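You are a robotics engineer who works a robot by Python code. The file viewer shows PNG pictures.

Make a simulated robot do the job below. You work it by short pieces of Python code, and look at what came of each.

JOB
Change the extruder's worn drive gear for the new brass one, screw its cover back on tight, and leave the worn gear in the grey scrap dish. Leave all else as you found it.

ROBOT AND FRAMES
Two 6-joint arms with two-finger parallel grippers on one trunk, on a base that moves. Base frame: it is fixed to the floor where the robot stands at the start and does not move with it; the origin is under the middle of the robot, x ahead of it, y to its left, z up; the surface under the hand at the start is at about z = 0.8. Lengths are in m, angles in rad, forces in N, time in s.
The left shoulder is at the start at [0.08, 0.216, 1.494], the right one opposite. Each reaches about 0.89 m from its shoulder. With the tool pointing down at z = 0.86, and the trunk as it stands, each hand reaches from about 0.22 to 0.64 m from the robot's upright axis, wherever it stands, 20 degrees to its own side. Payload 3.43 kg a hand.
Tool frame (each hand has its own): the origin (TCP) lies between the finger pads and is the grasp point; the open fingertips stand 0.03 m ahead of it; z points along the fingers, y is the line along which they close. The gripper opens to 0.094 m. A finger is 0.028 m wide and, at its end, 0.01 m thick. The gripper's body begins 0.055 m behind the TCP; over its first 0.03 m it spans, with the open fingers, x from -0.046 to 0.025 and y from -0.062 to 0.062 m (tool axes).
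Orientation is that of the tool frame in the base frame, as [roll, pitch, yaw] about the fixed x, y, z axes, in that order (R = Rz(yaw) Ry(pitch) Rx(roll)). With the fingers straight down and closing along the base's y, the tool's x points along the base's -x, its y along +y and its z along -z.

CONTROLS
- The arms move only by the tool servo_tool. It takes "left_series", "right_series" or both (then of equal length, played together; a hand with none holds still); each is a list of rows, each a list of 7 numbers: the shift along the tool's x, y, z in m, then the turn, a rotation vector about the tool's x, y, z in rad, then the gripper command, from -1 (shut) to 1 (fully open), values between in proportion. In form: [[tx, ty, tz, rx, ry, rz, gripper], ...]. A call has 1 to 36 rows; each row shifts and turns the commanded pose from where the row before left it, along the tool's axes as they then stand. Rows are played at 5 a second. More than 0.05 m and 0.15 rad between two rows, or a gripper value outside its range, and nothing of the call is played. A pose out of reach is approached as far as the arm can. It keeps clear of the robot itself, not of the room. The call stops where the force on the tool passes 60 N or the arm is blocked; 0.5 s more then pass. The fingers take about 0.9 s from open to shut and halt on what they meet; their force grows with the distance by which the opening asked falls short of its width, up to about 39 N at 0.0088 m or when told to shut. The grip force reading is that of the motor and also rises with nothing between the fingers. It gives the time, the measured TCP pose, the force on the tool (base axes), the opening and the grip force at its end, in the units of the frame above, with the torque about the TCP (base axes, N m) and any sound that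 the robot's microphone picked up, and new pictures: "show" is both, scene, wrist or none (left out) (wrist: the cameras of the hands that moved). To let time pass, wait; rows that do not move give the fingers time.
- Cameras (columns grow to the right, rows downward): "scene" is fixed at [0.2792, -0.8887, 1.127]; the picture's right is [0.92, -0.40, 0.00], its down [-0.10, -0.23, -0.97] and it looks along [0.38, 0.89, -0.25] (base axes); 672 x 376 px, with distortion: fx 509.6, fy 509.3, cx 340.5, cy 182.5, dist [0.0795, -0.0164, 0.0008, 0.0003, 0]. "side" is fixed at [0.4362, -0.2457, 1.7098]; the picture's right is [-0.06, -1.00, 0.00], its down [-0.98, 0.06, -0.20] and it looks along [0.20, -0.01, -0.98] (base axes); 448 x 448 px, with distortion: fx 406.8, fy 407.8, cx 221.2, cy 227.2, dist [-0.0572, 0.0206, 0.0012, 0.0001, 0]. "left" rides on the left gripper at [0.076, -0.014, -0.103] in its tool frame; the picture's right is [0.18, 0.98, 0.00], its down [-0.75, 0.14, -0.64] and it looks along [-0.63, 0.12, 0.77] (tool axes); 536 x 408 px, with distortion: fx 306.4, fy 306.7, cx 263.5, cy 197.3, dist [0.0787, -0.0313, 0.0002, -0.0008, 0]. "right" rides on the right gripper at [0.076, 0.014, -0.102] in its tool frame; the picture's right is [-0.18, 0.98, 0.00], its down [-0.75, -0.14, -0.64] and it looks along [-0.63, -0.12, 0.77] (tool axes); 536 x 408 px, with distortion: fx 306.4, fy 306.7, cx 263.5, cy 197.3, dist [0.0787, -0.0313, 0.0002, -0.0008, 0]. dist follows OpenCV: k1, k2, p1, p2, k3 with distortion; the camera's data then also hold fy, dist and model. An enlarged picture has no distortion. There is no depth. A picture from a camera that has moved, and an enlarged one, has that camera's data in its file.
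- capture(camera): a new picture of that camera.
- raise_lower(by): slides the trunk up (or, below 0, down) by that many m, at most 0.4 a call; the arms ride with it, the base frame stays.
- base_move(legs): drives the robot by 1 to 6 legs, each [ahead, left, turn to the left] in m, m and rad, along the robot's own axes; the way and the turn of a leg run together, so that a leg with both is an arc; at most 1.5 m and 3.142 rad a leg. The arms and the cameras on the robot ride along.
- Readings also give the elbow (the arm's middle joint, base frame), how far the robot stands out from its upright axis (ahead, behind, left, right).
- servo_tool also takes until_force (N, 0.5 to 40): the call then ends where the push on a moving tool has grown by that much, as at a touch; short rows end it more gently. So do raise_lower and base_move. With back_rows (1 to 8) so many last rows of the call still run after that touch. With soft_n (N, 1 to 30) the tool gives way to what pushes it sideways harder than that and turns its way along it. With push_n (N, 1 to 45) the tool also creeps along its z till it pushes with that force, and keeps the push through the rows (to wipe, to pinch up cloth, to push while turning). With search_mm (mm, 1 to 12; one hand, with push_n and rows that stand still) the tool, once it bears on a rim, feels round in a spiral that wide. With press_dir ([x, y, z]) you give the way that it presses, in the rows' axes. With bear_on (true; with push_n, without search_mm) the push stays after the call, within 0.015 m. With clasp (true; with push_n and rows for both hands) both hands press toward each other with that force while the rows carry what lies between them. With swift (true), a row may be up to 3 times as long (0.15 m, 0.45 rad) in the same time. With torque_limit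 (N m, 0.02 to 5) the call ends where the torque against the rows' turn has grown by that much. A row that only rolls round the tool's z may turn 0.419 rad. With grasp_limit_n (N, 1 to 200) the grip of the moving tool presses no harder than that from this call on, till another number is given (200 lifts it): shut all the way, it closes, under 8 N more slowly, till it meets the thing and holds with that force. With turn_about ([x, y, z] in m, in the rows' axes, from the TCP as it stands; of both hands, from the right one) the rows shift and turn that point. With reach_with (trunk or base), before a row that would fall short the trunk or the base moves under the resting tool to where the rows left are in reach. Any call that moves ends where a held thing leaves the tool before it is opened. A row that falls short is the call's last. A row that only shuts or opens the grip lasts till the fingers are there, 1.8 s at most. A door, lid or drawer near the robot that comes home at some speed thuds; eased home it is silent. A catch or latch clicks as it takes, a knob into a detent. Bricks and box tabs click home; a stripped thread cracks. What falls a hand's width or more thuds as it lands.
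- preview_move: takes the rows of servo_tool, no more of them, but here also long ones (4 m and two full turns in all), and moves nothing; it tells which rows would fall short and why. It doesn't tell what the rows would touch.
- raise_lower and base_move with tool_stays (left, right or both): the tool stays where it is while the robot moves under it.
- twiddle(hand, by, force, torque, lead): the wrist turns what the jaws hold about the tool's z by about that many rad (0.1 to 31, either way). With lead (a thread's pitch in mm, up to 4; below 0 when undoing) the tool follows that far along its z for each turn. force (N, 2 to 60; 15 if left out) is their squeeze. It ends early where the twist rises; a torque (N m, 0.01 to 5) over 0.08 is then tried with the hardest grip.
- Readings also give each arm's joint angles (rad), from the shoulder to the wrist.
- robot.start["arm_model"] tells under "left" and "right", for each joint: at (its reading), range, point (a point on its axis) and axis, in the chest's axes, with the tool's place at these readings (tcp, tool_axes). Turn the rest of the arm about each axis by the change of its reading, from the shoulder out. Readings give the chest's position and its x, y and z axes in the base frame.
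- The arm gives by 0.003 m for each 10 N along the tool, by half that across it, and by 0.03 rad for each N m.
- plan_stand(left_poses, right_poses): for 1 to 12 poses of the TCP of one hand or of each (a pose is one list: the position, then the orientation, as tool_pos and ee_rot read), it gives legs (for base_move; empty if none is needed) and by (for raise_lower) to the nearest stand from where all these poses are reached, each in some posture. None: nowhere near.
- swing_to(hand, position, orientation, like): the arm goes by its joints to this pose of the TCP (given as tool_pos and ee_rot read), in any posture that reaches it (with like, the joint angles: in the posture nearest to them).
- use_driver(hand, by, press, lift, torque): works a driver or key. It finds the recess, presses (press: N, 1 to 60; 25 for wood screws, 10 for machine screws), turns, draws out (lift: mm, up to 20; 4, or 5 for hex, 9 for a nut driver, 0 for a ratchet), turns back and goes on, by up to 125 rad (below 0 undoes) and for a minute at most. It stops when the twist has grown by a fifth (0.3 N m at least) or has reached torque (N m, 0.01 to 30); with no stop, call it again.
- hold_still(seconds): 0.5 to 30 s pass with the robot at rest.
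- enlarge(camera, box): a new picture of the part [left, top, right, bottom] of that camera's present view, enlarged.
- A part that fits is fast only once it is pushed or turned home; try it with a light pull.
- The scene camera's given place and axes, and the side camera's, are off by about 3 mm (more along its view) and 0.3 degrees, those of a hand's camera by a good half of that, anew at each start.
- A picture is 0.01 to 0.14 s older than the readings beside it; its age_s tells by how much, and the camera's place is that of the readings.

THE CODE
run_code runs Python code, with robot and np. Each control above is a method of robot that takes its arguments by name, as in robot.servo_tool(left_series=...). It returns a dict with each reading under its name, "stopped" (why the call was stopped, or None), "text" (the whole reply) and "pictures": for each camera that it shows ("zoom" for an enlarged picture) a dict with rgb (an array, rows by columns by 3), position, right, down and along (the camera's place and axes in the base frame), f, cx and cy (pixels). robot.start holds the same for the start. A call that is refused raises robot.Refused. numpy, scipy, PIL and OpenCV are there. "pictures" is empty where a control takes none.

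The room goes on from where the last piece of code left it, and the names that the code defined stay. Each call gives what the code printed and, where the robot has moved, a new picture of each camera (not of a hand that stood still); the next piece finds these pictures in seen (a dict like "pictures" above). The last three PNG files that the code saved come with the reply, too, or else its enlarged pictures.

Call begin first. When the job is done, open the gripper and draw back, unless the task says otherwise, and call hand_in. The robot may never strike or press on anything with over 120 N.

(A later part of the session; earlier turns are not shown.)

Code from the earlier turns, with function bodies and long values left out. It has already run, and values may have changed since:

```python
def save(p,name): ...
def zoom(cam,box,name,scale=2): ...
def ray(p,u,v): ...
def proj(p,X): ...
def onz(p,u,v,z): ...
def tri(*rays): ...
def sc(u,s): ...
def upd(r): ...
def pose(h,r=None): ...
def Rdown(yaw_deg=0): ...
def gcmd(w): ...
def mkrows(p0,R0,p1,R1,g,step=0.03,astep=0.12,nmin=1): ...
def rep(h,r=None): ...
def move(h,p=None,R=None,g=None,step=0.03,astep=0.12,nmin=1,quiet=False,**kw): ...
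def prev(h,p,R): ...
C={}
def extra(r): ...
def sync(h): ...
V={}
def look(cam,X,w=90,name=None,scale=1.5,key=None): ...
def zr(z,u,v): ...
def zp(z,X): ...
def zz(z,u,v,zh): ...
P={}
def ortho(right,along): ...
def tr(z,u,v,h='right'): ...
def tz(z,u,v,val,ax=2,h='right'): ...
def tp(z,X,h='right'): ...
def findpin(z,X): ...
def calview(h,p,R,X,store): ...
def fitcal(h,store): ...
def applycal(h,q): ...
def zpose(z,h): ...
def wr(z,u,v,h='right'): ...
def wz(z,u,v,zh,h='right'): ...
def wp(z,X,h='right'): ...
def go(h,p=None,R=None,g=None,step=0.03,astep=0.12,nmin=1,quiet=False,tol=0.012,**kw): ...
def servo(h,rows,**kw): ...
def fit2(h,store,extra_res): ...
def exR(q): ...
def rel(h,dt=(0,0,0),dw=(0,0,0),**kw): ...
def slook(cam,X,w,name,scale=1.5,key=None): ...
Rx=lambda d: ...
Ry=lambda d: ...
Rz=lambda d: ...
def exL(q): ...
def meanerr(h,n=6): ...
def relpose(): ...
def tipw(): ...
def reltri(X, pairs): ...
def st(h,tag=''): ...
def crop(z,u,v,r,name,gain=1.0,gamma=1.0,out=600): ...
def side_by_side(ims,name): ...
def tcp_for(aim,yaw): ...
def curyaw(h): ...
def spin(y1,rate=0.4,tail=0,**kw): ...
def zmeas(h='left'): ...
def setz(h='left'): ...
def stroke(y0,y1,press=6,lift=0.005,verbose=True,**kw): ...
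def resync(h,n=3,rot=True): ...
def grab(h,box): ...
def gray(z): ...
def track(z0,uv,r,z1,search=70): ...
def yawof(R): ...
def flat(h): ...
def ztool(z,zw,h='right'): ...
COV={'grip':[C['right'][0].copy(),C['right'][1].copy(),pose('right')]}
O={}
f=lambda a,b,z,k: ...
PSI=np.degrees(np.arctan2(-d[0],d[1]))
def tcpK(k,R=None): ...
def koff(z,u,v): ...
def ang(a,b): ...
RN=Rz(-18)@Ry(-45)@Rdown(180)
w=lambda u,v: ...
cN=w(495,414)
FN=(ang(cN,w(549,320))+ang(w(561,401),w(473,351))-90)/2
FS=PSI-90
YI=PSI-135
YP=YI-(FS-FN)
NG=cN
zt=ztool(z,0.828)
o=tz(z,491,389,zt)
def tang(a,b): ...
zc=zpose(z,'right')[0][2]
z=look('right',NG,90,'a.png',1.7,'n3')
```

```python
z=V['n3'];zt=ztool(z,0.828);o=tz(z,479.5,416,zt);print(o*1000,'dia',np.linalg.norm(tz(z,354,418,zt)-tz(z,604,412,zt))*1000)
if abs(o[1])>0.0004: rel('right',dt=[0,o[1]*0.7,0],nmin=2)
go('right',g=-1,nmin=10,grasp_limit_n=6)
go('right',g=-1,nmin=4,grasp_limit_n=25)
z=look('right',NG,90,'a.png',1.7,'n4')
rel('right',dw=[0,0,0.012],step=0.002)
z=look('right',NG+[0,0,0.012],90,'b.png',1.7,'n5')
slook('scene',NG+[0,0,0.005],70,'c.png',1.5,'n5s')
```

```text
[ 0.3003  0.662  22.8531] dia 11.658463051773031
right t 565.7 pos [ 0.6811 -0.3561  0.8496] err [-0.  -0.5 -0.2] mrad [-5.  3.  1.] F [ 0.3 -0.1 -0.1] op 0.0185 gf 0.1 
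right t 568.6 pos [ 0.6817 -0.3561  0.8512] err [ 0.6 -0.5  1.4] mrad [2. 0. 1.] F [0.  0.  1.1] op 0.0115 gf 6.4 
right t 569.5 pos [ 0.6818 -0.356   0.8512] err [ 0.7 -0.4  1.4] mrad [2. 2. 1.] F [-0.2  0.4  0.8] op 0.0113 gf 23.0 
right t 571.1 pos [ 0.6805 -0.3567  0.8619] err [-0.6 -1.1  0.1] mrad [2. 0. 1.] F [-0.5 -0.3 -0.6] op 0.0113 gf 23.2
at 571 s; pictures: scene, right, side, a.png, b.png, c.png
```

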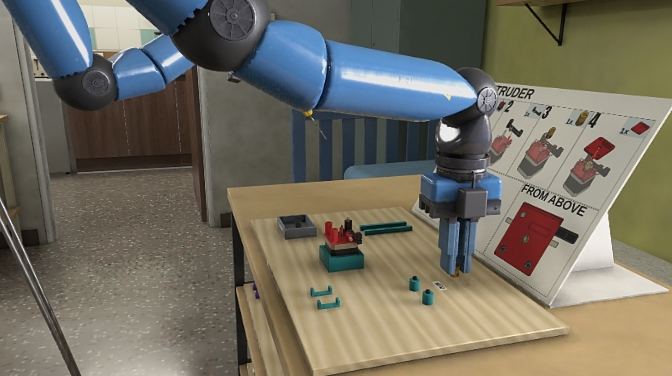

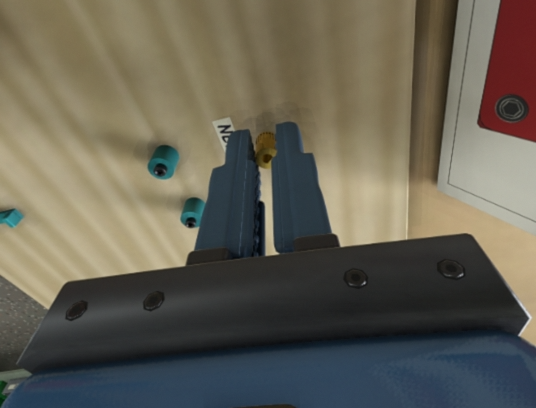

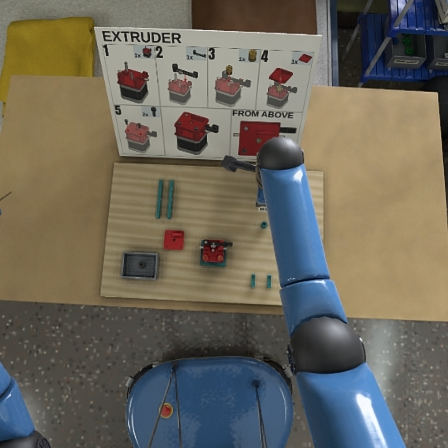

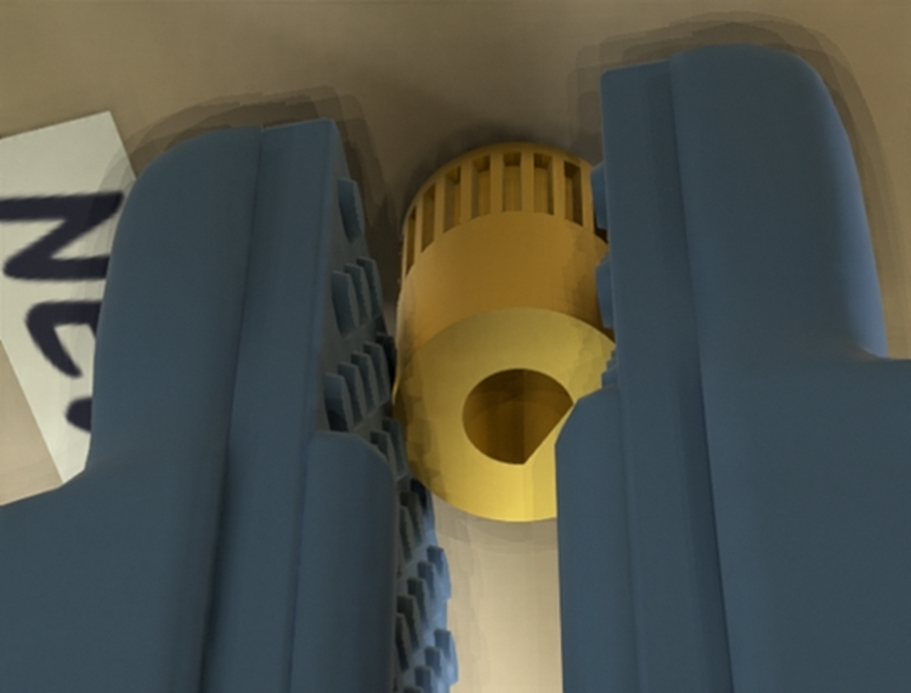

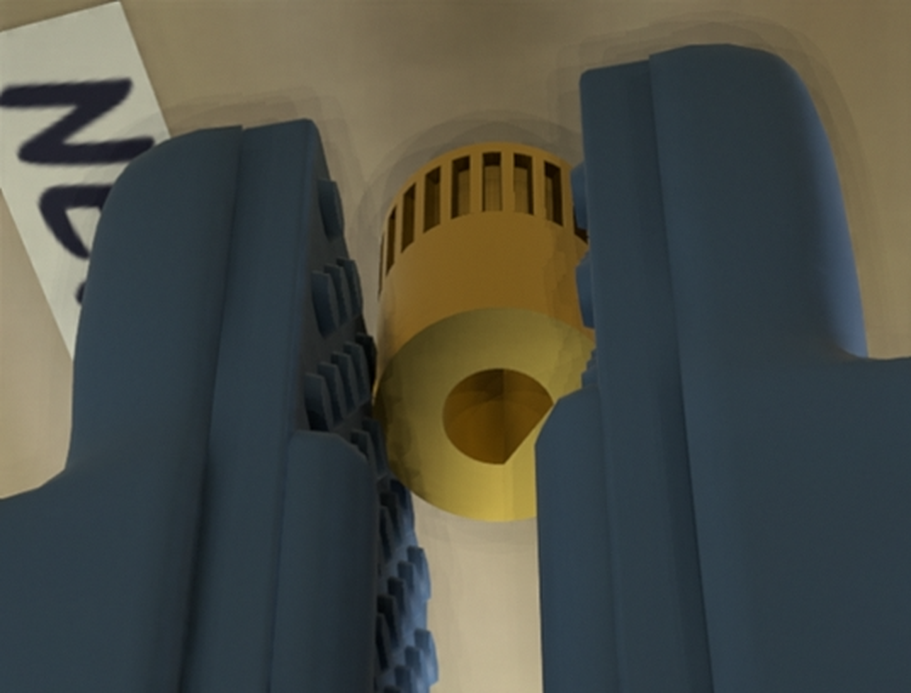

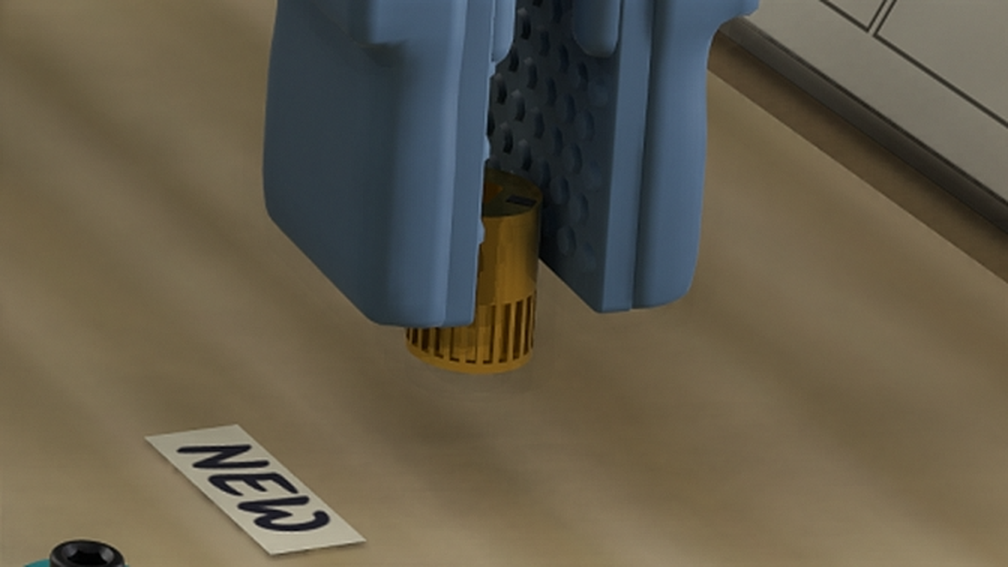

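```python
z=V['n5'];GT=tz(z,499.5,416,0.0232);print(GT*1000,'flat',tang(tz(z,504,464,0.0232),tz(z,553,404,0.0232))+90)
GB=GT+[0,0,0.016]
SH=np.array([O['gear'][0],O['gear'][1],0.8718])
rel('right',dw=[-0.01,0,0.07],step=0.015,quiet=True)
RI=Rdown(YI)
go('right',SH-RI@GB+[0,0,0.03],RI,step=0.015)
go('right',SH-RI@GB+[0,0,0.02],step=0.003)
look('right',SH,120,'a.png',1.7,'i1')
slook('scene',SH+[0,0,0.008],70,'b.png',1.5,'i1s')
```

```text
[ 0.1695  0.1561 23.2   ] flat 134.65749155872095
right t 575.4 pos [ 0.5637 -0.2335  0.9417] err [0.6 0.  0.7] mrad [-1. -1.  4.] F [0.3 0.6 0.7] op 0.0113 gf 23.4 
right t 576.5 pos [ 0.561  -0.2332  0.931 ] err [-2.1  0.3  0. ] mrad [-3. -1. -5.] F [ 0.5 -0.5  0. ] op 0.0113 gf 23.3
at 577 s; pictures: scene, right, side, a.png, b.png
```

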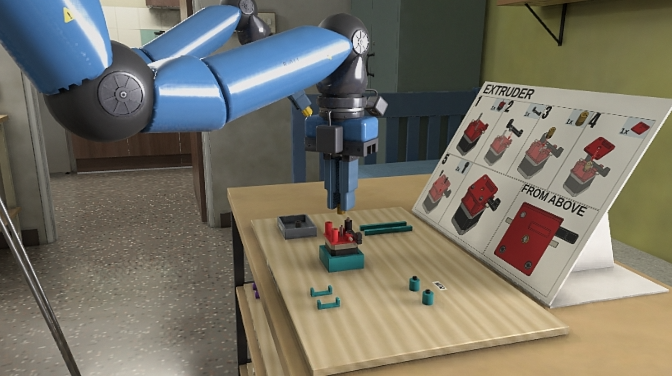

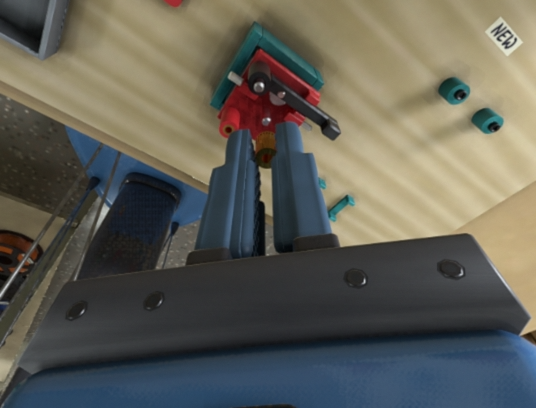

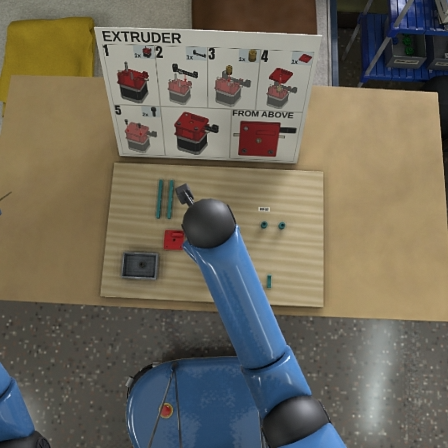

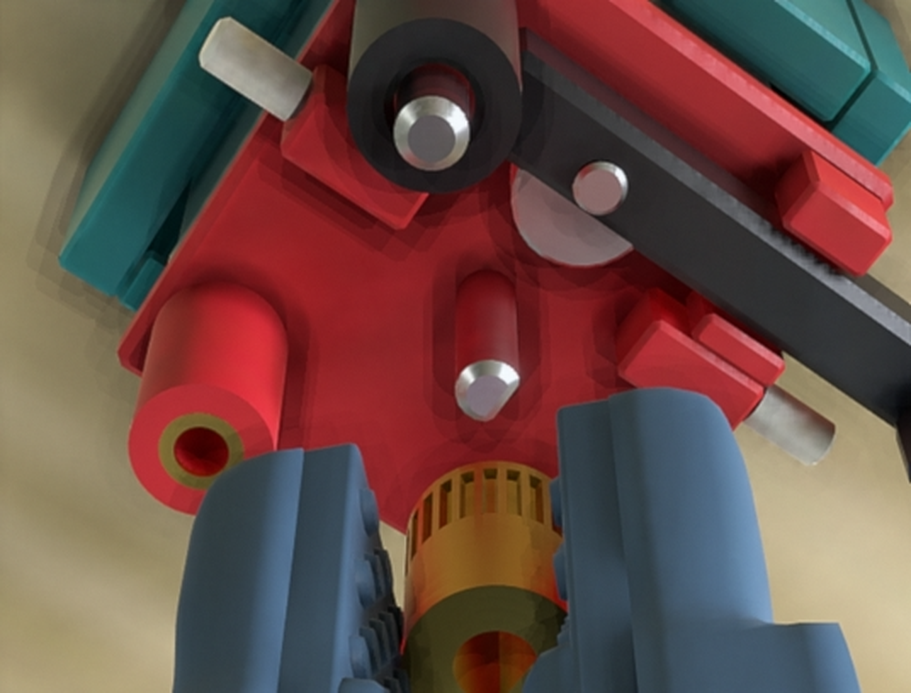

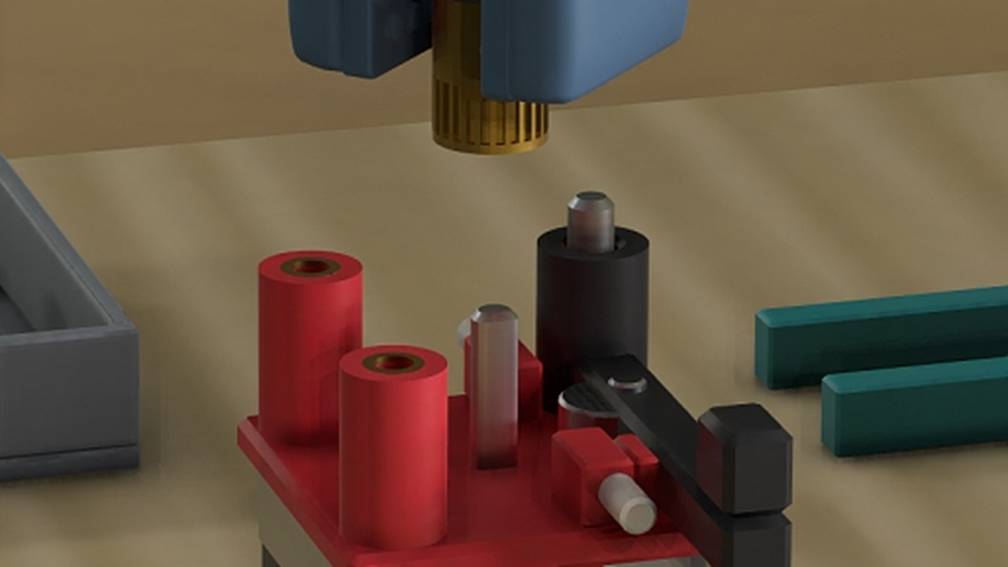

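```python
z=V['i1'];sh=tz(z,488,395,ztool(z,0.8718));pn=tz(z,432,138,ztool(z,0.8778));print('shaft',sh*1000,'pin',pn*1000,'rel',(sh-pn)*1000)
P2S=sh-pn
o=sh-GB
rel('right',dt=[o[0],o[1],0],nmin=2)
rel('right',dw=[0,0,-(o[2]-0.003)],step=0.002,until_force=2.5)
def pinview(key,name):
    z=look('right',(SH+O['pin'])/2,120,name,1.7,key)
    uv,m=track(V['i1'],(sc(432,1.7),sc(138,1.7)),26,z,search=150); uv=(uv+0.5)*1.7-0.5
    pn=tz(z,*uv,ztool(z,0.8778)); o=pn+P2S-GB; print('pin px',uv,m,'shaft - gear (tool mm)',o*1000,'world',pose('right')[1]@o*1000)
    return o
o=pinview('i2','a.png')
slook('scene',SH+[0,0,0.002],50,'b.png',1.5,'i2s')
```

```text
shaft [ 1.098   0.0774 58.8827] pin [22.7047  0.1816 52.8827] rel [-21.6068  -0.1042   6.    ]
right t 577.0 pos [ 0.5632 -0.2327  0.9291] err [-0.6  0.2 -1.9] mrad [-3. -1. -5.] F [-0.4  0.2 -0.2] op 0.0113 gf 23.4 
right t 579.1 pos [ 0.5629 -0.232   0.9138] err [-0.9  0.9 -0.5] mrad [-5.  0. -5.] F [ 0.3 -0.2  0. ] op 0.0113 gf 23.1 
pin px [460.9575 243.9893] 0.908565104007721 shaft - gear (tool mm) [-1.0295  0.1182  2.4011] world [-0.7256 -0.7512 -2.3976]
at 579 s; pictures: scene, right, side, a.png, b.png
```

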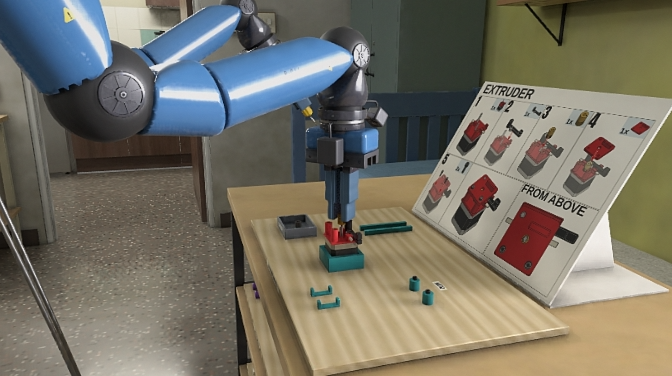

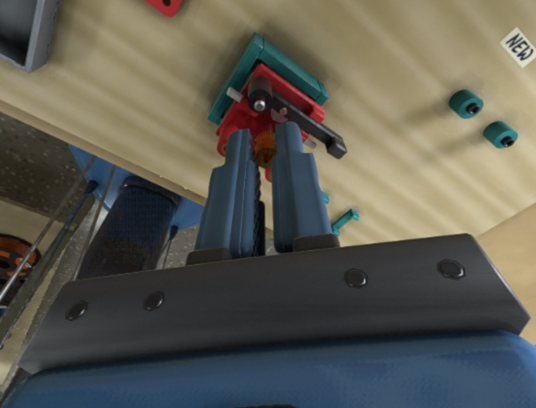

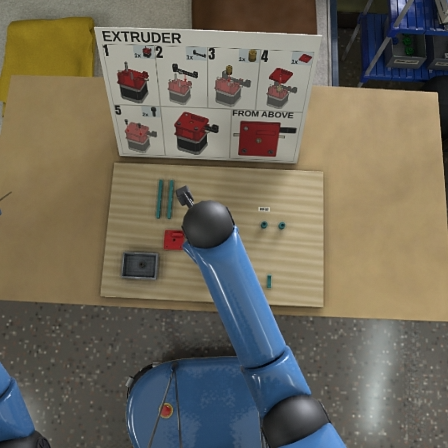

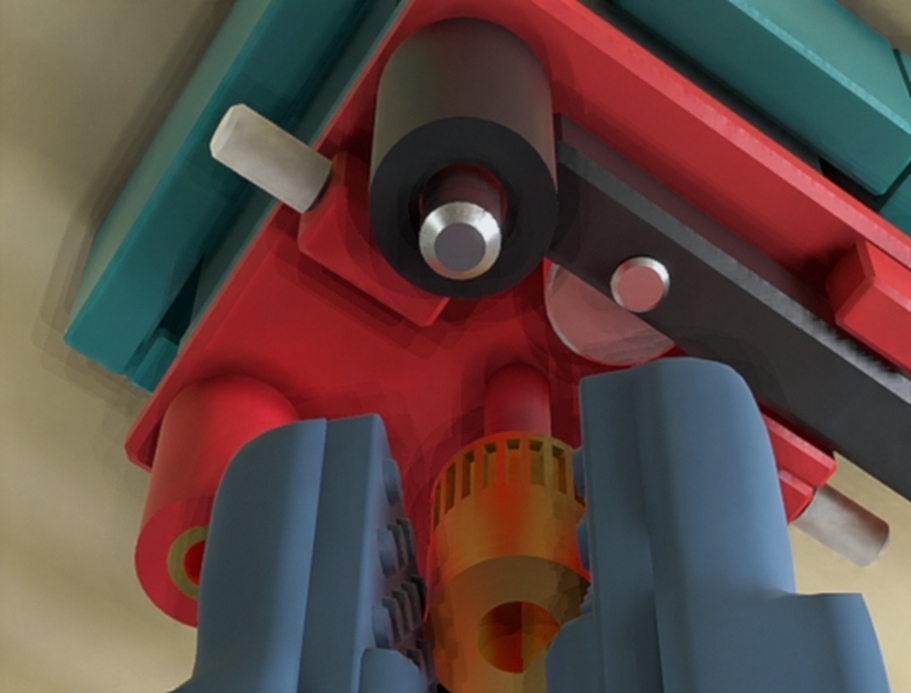

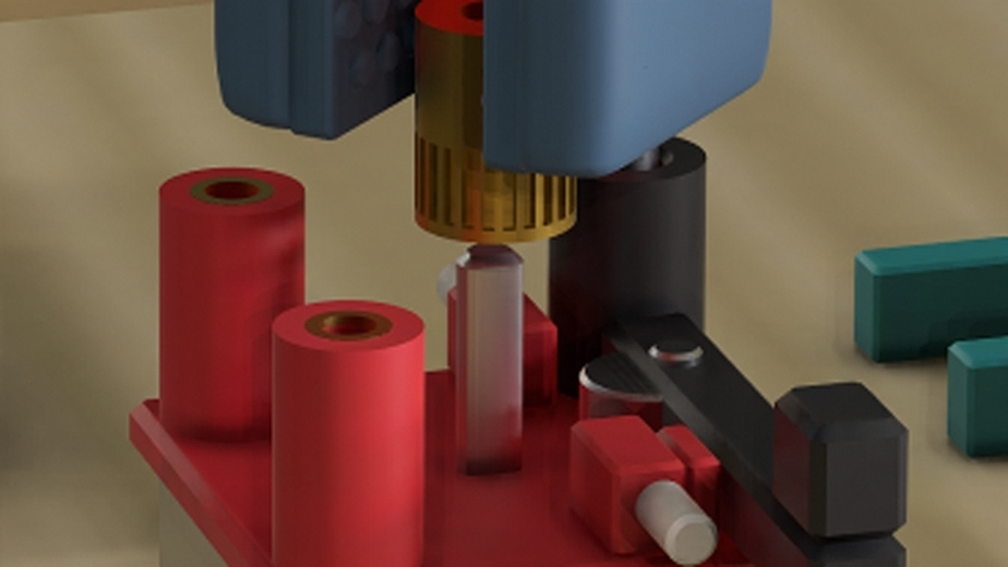

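```python
for i in range(4):
    rel('right',dt=[o[0]*0.8,o[1]*0.8,0],nmin=2,quiet=True)
    o=pinview('i3','a.png')
    if np.hypot(o[0],o[1])<0.0003: break
slook('scene',SH+[0,0,0.002],50,'b.png',1.5,'i3s')
```

```text
pin px [444.0575 228.4381] 0.8870576620101929 shaft - gear (tool mm) [ 0.9398 -0.0651  2.445 ] world [ 0.6928  0.6339 -2.4462]
pin px [454.0697 242.0199] 0.9039900898933411 shaft - gear (tool mm) [-0.5373  0.2499  3.734 ] world [-0.2546 -0.5452 -3.7325]
pin px [451.4827 224.5797] 0.895736575126648 shaft - gear (tool mm) [ 0.3426 -0.1957  2.2419] world [ 0.1463  0.36   -2.2429]
pin px [451.6012 224.5168] 0.8931902050971985 shaft - gear (tool mm) [ 0.3451 -0.1879  2.2419] world [ 0.1532  0.3556 -2.2429]
at 582 s; pictures: scene, side, a.png, b.png
```

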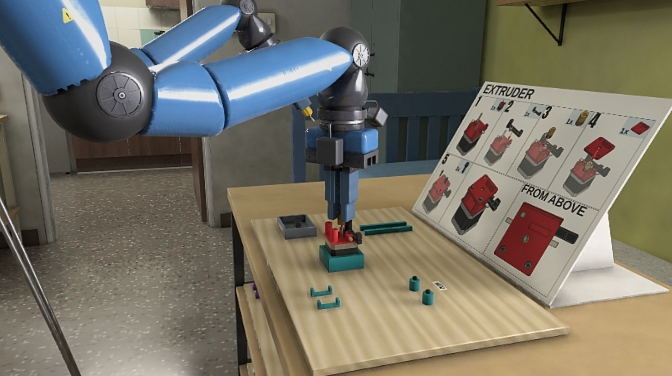

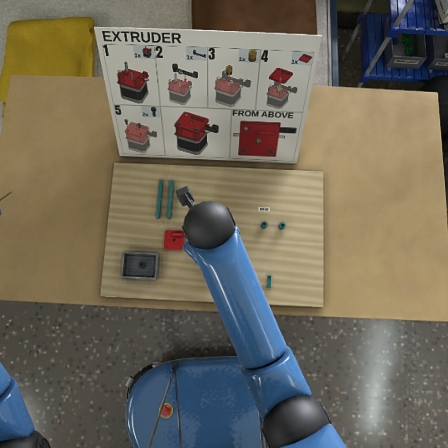

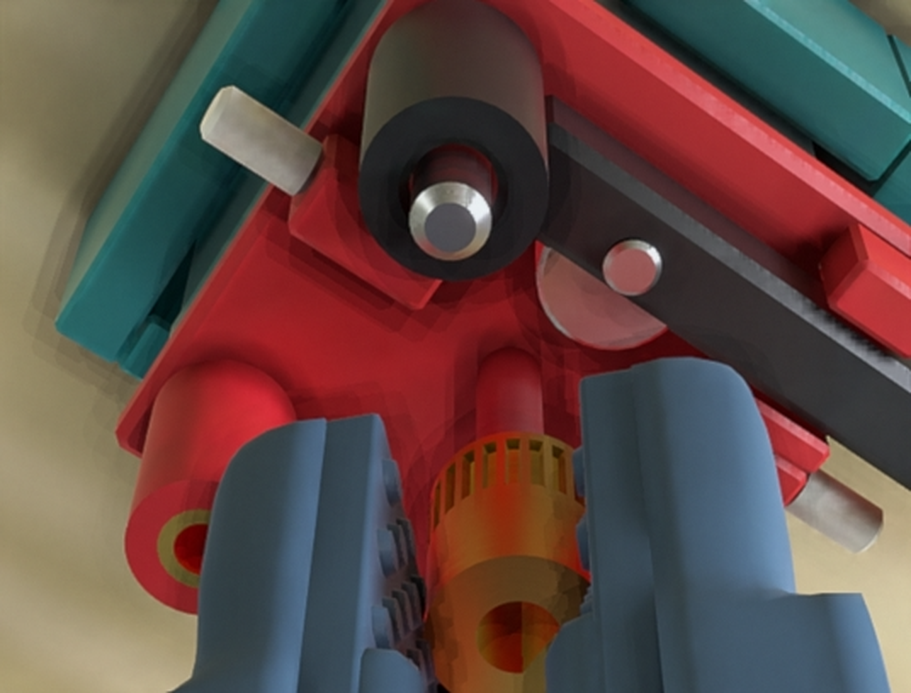

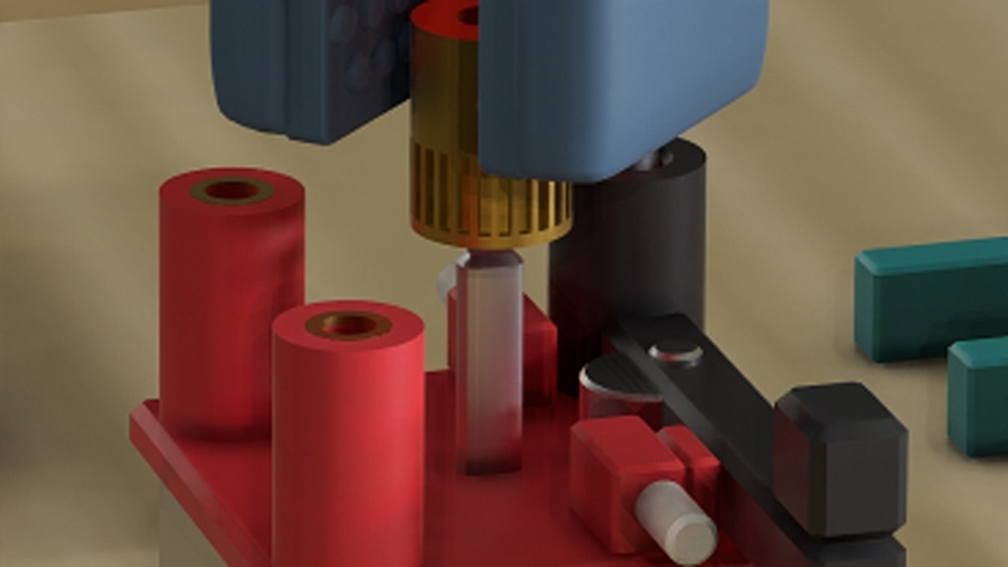

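```python
rel('right',dw=[0,0,-0.0085],step=0.0004,until_force=3)
slook('scene',SH+[0,0,0.002],50,'b.png',1.5,'i4s')
o=pinview('i4','a.png')
```

```text
right t 586.2 pos [ 0.5638 -0.2345  0.9055] err [ 0.1 -1.4 -0.3] mrad [-5.  0. -5.] F [-0.6  0.   1. ] op 0.0113 gf 23.6 
pin px [459.9014 244.8815] 0.8370813131332397 shaft - gear (tool mm) [-0.2272 -0.142  -5.7412] world [-0.2655 -0.0058  5.7413]
at 586 s; pictures: scene, right, side, b.png, a.png
```

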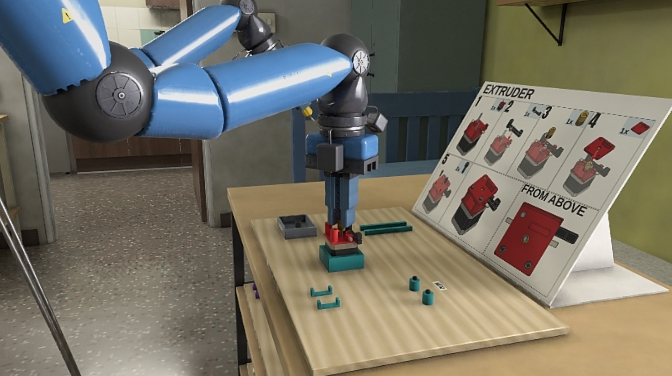

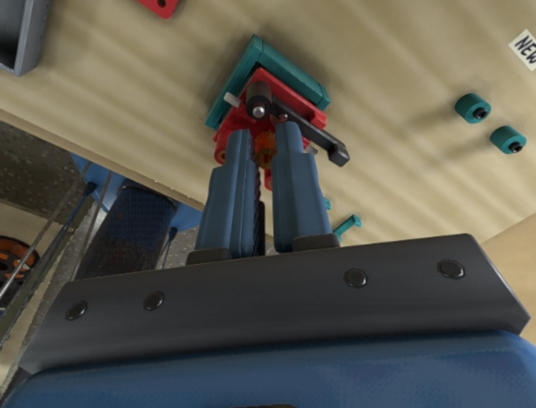

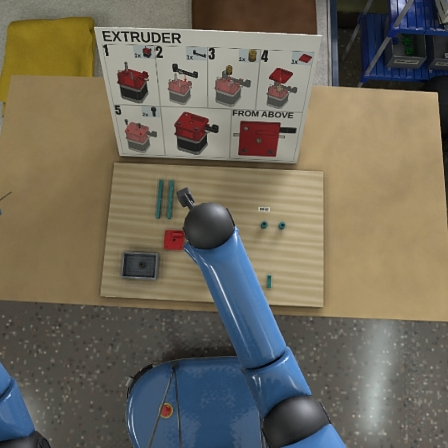

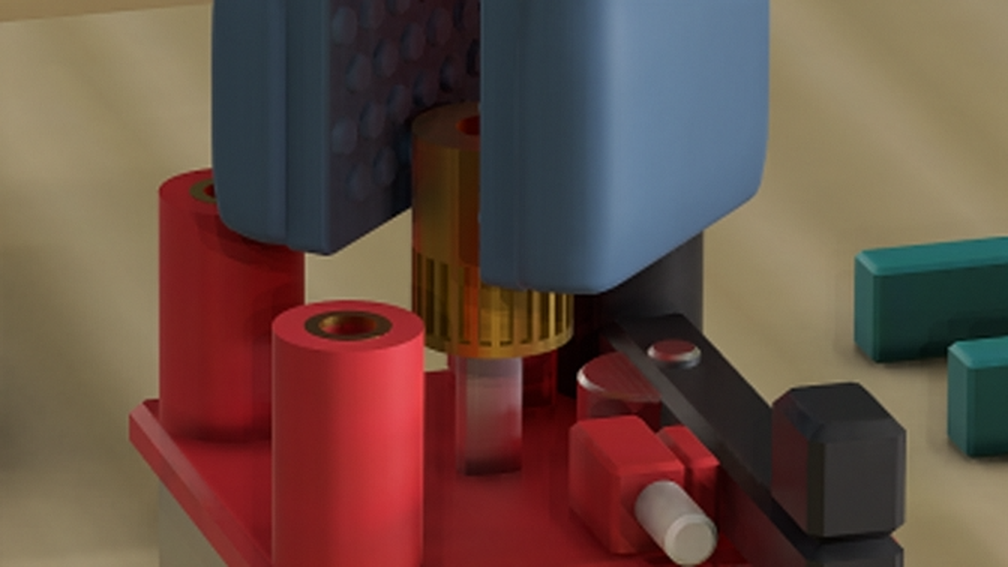

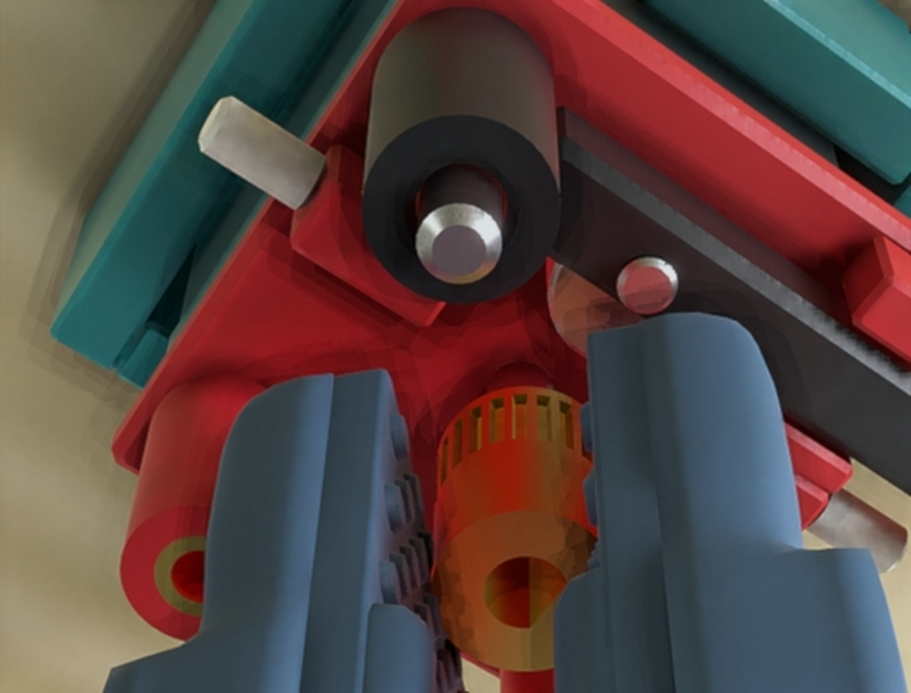

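```python
go('right',g=gcmd(0.017),nmin=6)
rel('right',dw=[0,0,0.015],step=0.003)
slook('scene',SH+[0,0,-0.006],50,'b.png',1.5,'i5s')
look('right',SH,90,'a.png',1.7,'i5')
```

```text
right t 587.8 pos [ 0.5635 -0.2333  0.9067] err [-0.2 -0.2  0.9] mrad [-3.  1. -5.] F [ 1.  -0.5  0.3] op 0.0172 gf 0.0 
right t 589.5 pos [ 0.563  -0.2343  0.9197] err [-0.7 -1.2 -1.1] mrad [-3.  1. -5.] F [0.  0.5 0. ] op 0.0172 gf 0.2
at 589 s; pictures: scene, right, side, b.png, a.png
```

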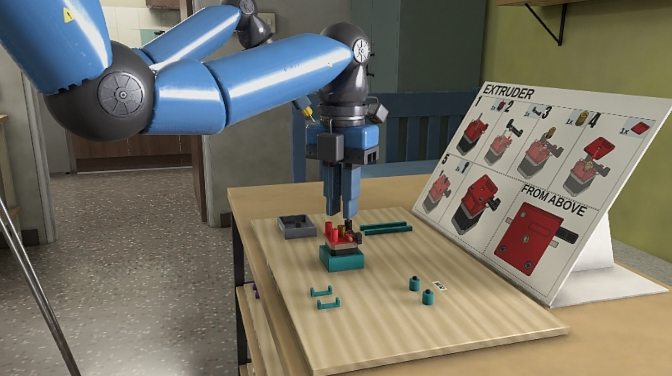

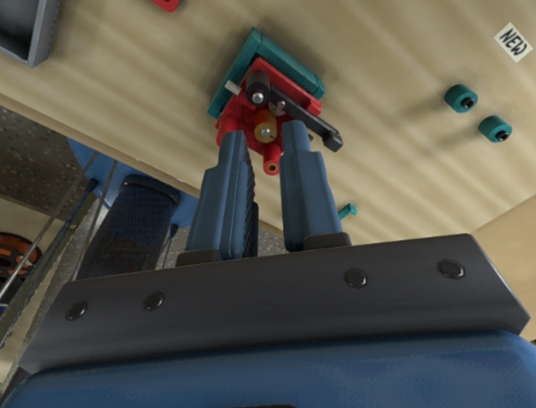

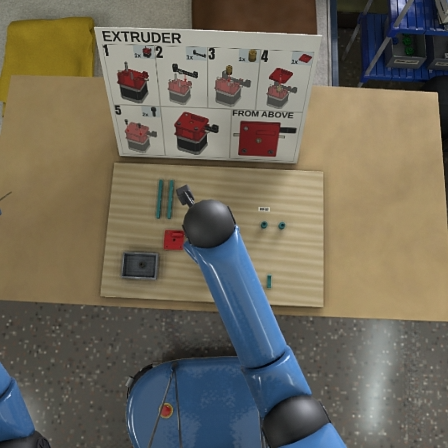

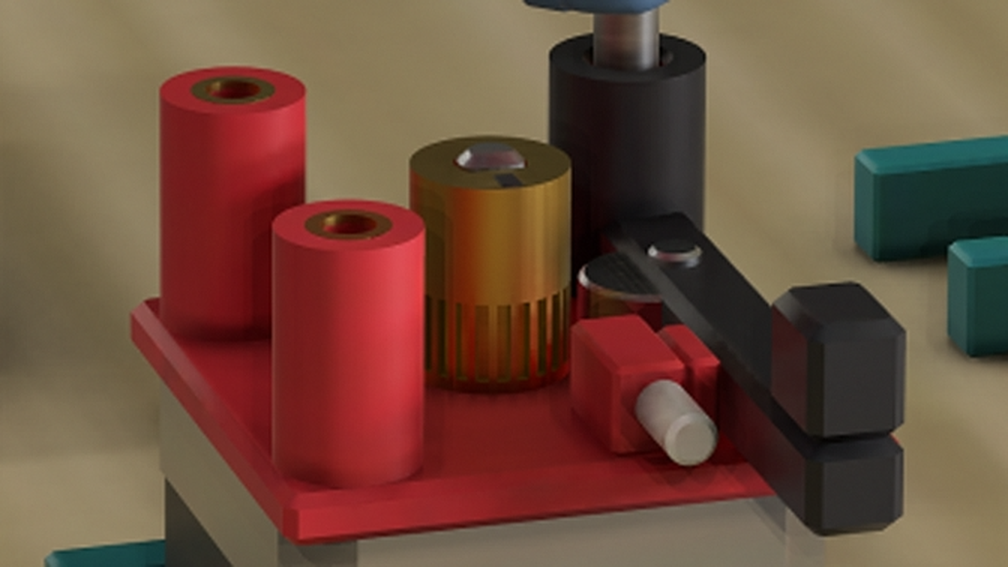

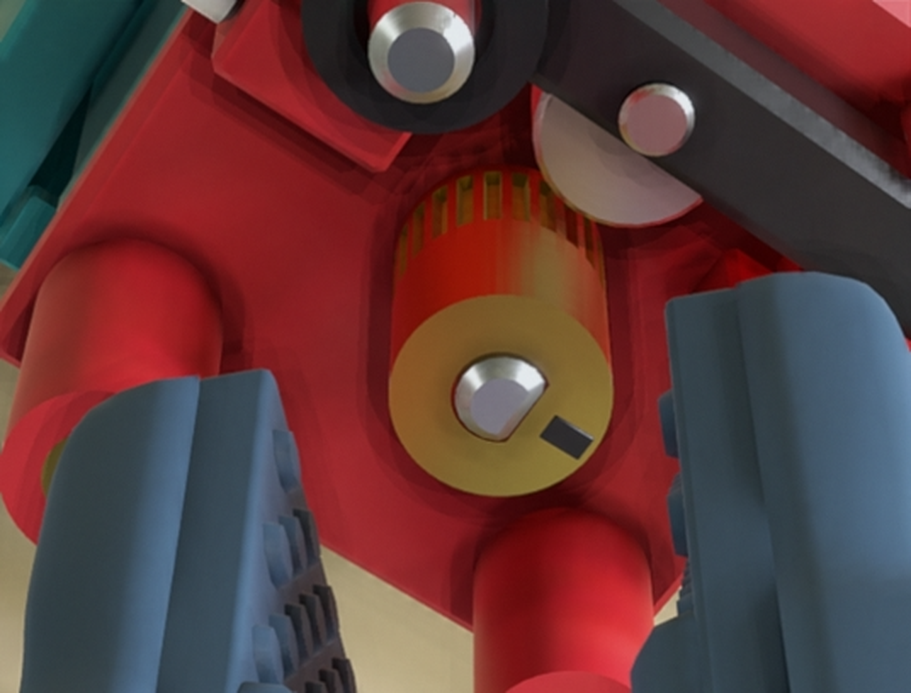

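```python
go('right',g=gcmd(0.0062),nmin=5,quiet=True)
rel('right',dw=[0,0,-0.012],step=0.002,until_force=3)
o=pinview('i6','a.png')
rel('right',dt=[o[0]*0.7,o[1]*0.7,0],nmin=2,quiet=True)
rel('right',dw=[0,0,-0.011],step=0.0005,until_force=6)
slook('scene',SH+[0,0,-0.006],50,'b.png',1.5,'i6s')
rel('right',dw=[0,0,0.02],step=0.003,quiet=True)
rel('right',dw=[0,0,0.012],quiet=True)
slook('scene',O['gear'],70,'c.png',1.5,'i7s')
```

```text
right t 593.1 pos [ 0.5624 -0.2335  0.9084] err [-1.3 -0.4 -0.4] mrad [-3.  1. -5.] F [-0.1  0.5 -0.2] op 0.0061 gf 0.0 
pin px [455.3653 244.5554] 0.8381050825119019 shaft - gear (tool mm) [ 0.5678  0.1397 -2.4005] world [0.5323 0.2564 2.399 ]
right t 598.3 pos [ 0.5634 -0.2338  0.902 ] err [-0.6 -0.9  4.2] mrad [-4.  4. -5.] F [-0.2 -0.5  0. ] op 0.0062 gf 0.1 stopped in row 18 (right hand): the force on the tool changed by as much as was asked; the commanded pose now lies on the row's line, as far along as the tool got
at 601 s; pictures: scene, right, side, a.png, b.png, c.png
```

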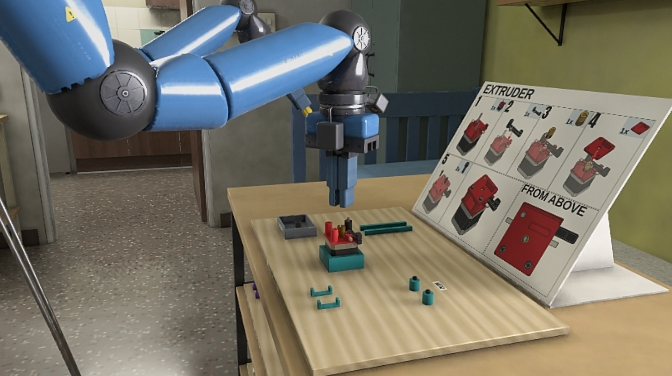

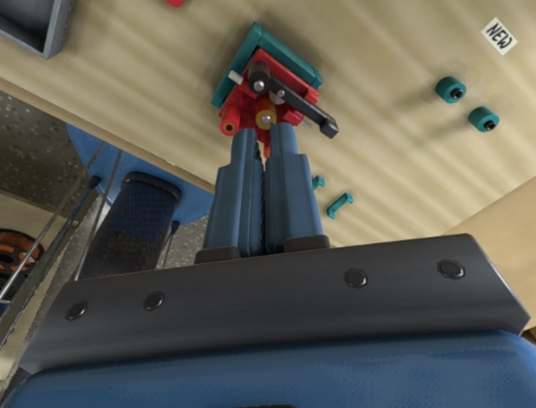

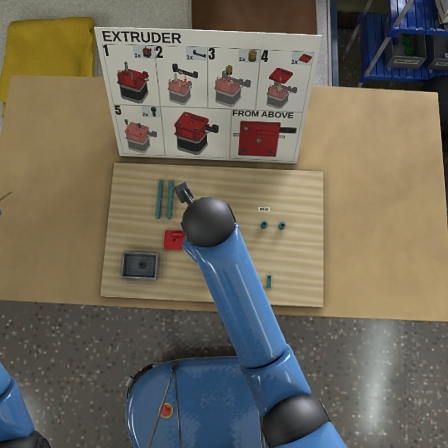

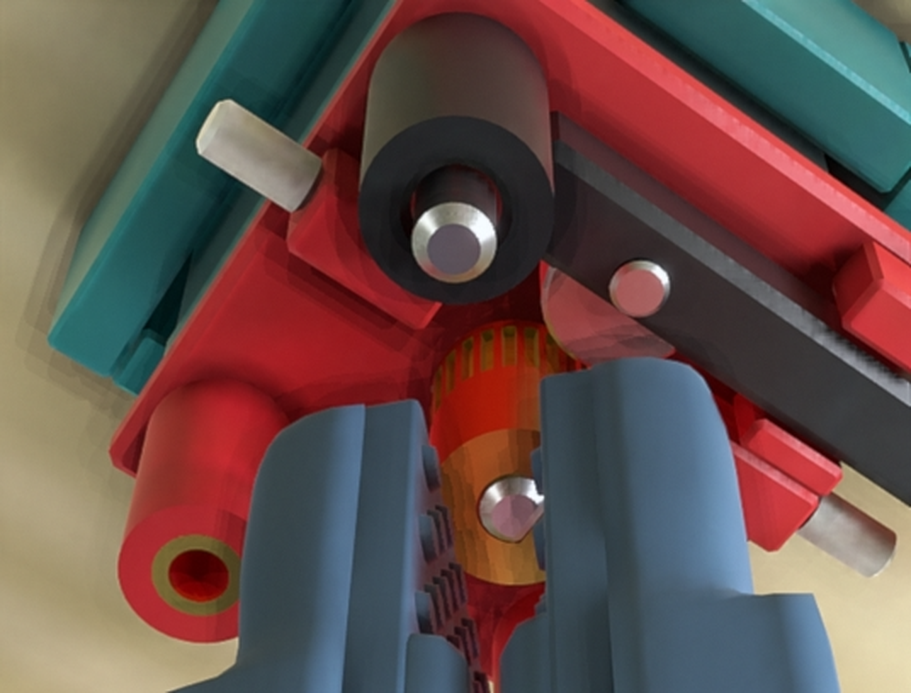

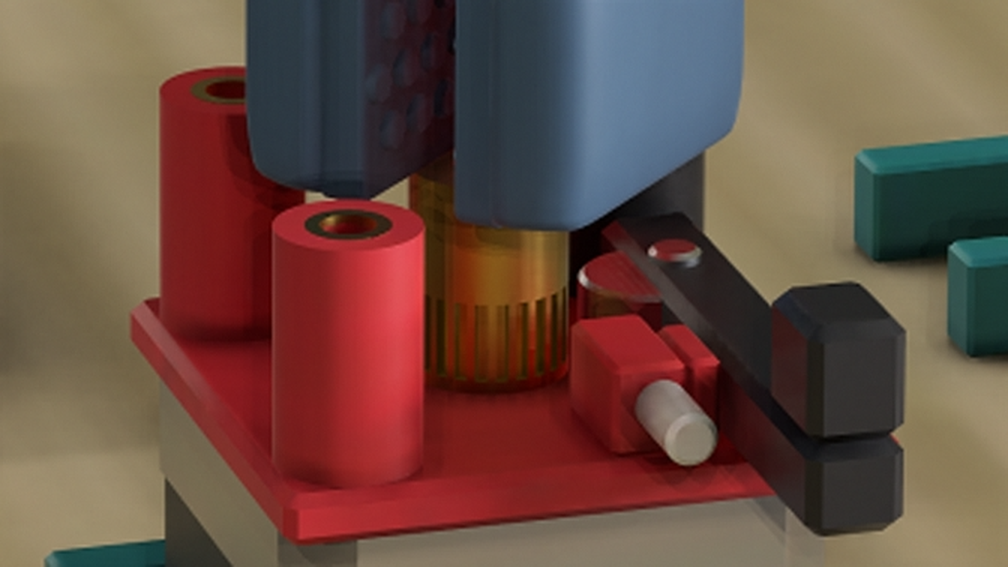

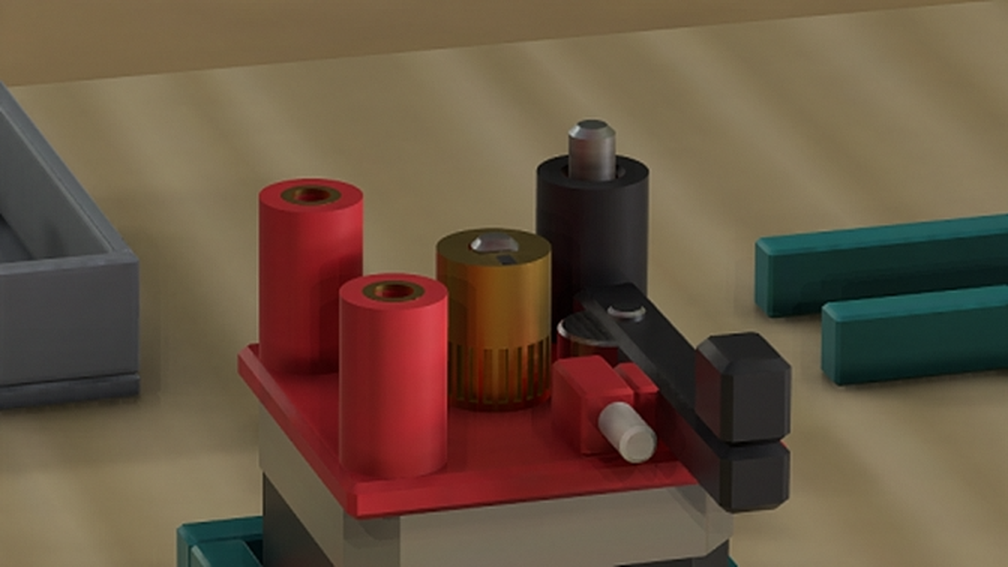

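```python
pc=COV['put'][2][0]
go('right',[pc[0],pc[1],0.935],Rdown(-95.5),g=gcmd(0.018),step=0.02)
go('right',[pc[0],pc[1],0.862],step=0.012)
look('right',pc+[-0.01,0.006,-0.032],170,'a.png',1.7,'k1')
```

```text
right t 602.7 pos [ 0.6115 -0.1558  0.9353] err [ 0.4 -0.7  0.3] mrad [-2. -6. -4.] F [-0.5  0.1  0.3] op 0.018 gf 0.1 
right t 604.4 pos [ 0.6103 -0.1549  0.8636] err [-0.8  0.2  1.6] mrad [ 0. -6. -5.] F [-0.4  0.1  0.4] op 0.018 gf 0.1
at 604 s; pictures: scene, right, side, a.png
```

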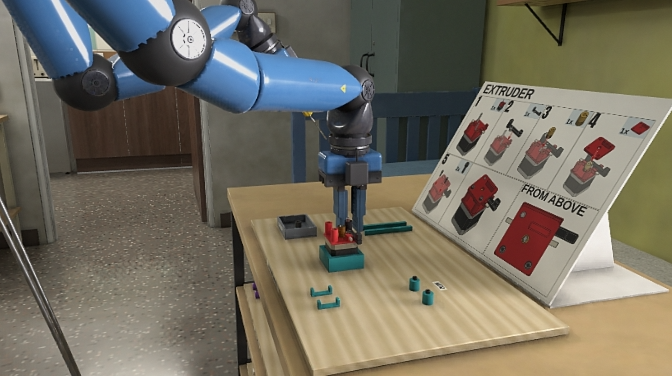

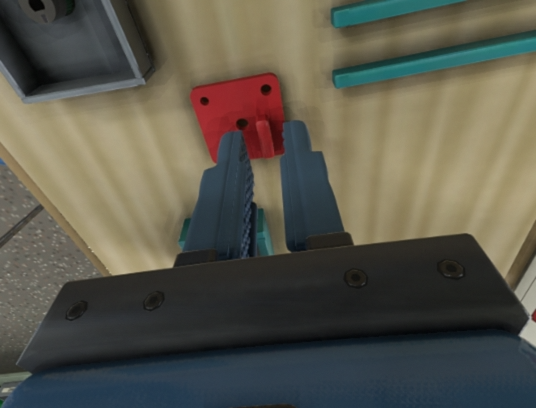

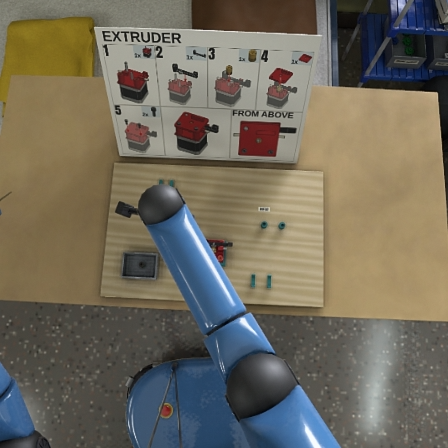

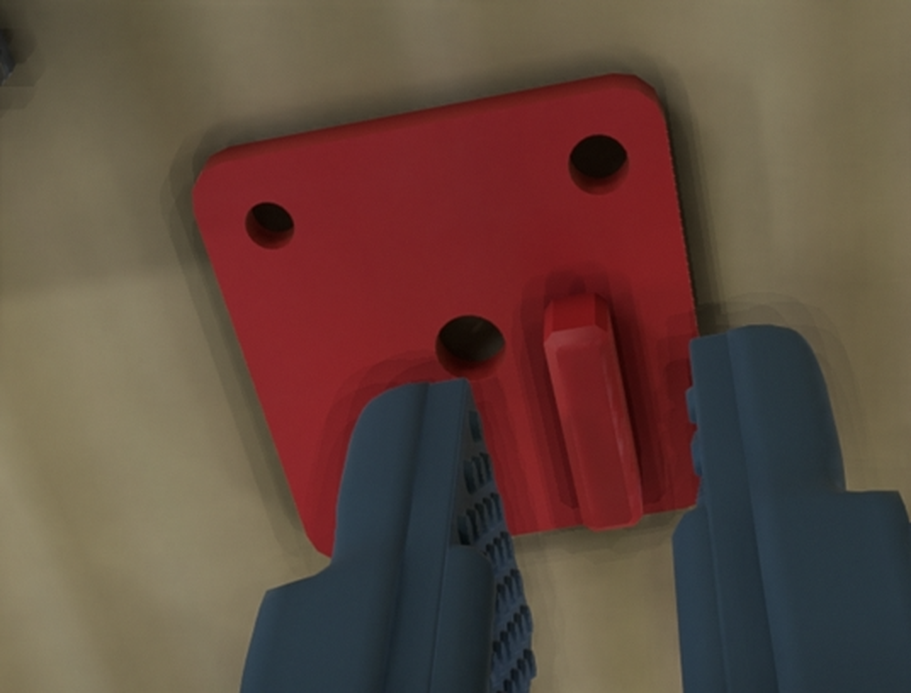

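```python
z=V['k1'];zt=ztool(z,0.8162)
a=tz(z,578,343,zt-0.007);b=tz(z,616,527,zt-0.007);hL=tz(z,270,225,zt);hP=tz(z,598,164,zt)
print(a*1000,b*1000,hL*1000,hP*1000,np.linalg.norm(hP-hL)*1000,np.degrees(np.arctan2(-(hP-hL)[0],(hP-hL)[1])))
o=(a+b)/2
go('right',C['right'][0]+C['right'][1]@np.array([o[0],o[1],0]),Ry(0.2)@C['right'][1],nmin=2)
rel('right',dw=[0,0,-0.018],step=0.0009,until_force=2)
rel('right',dw=[0,0,0.0008],nmin=2)
go('right',g=-1,nmin=8,grasp_limit_n=20)
rel('right',dw=[0,0,0.015],step=0.003,quiet=True)
z=look('right',C['right'][0]+[-0.01,0.006,-0.032],170,'a.png',1.7,'k2')
rel('right',dw=[0,0,0.07],step=0.015,quiet=True)
pg=COV['grip'][2][0]
go('right',[pg[0],pg[1],0.935],step=0.012)
go('right',[pg[0],pg[1],0.931],step=0.002)
look('right',P['hole']+[0,0.008,0.003],170,'b.png',1.7,'k3')
slook('scene',P['hole']+[0,0,0.004],80,'c.png',1.5,'k3s')
```

```text
[10.1981 -0.5153 39.6682] [-9.9632 -0.493  39.6682] [ 23.5169 -26.7645  46.6682] [23.5544  3.8135 46.6682] 30.577955854453194 -0.0703814183153608
right t 605.1 pos [ 0.6107 -0.1555  0.8615] err [ 0.1 -0.6 -0.5] mrad [ 0. -9. -5.] F [ 0.8 -0.1 -0.4] op 0.018 gf 0.1 
right t 609.5 pos [ 0.6095 -0.1558  0.8461] err [-1.1 -0.9  2.1] mrad [ 0. -9. -5.] F [ 0.8 -0.1  0.6] op 0.018 gf 0.0 stopped in row 19 (right hand): the force on the tool changed by as much as was asked; the commanded pose now lies on the row's line, as far along as the tool got
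right t 610.1 pos [ 0.6093 -0.1562  0.8472] err [-1.3 -1.3  0.3] mrad [ 0. -9. -5.] F [ 0.2 -0.5  0.4] op 0.018 gf 0.1 
right t 612.7 pos [ 0.6117 -0.1553  0.8462] err [ 1.1 -0.4 -0.7] mrad [ 1. -7. -5.] F [ 0.3 -0.3  1.2] op 0.0048 gf 21.8 
right t 617.7 pos [ 0.5725 -0.2425  0.9348] err [-0.2 -0.7 -0.2] mrad [-3.  3. -4.] F [0.4 0.3 0.2] op 0.0048 gf 21.4 
right t 618.6 pos [ 0.5723 -0.2414  0.9327] err [-0.4  0.4  1.7] mrad [-5.  2. -2.] F [ 0.2 -0.2 -0.4] op 0.0048 gf 21.5
at 619 s; pictures: scene, right, side, a.png, b.png, c.png
```

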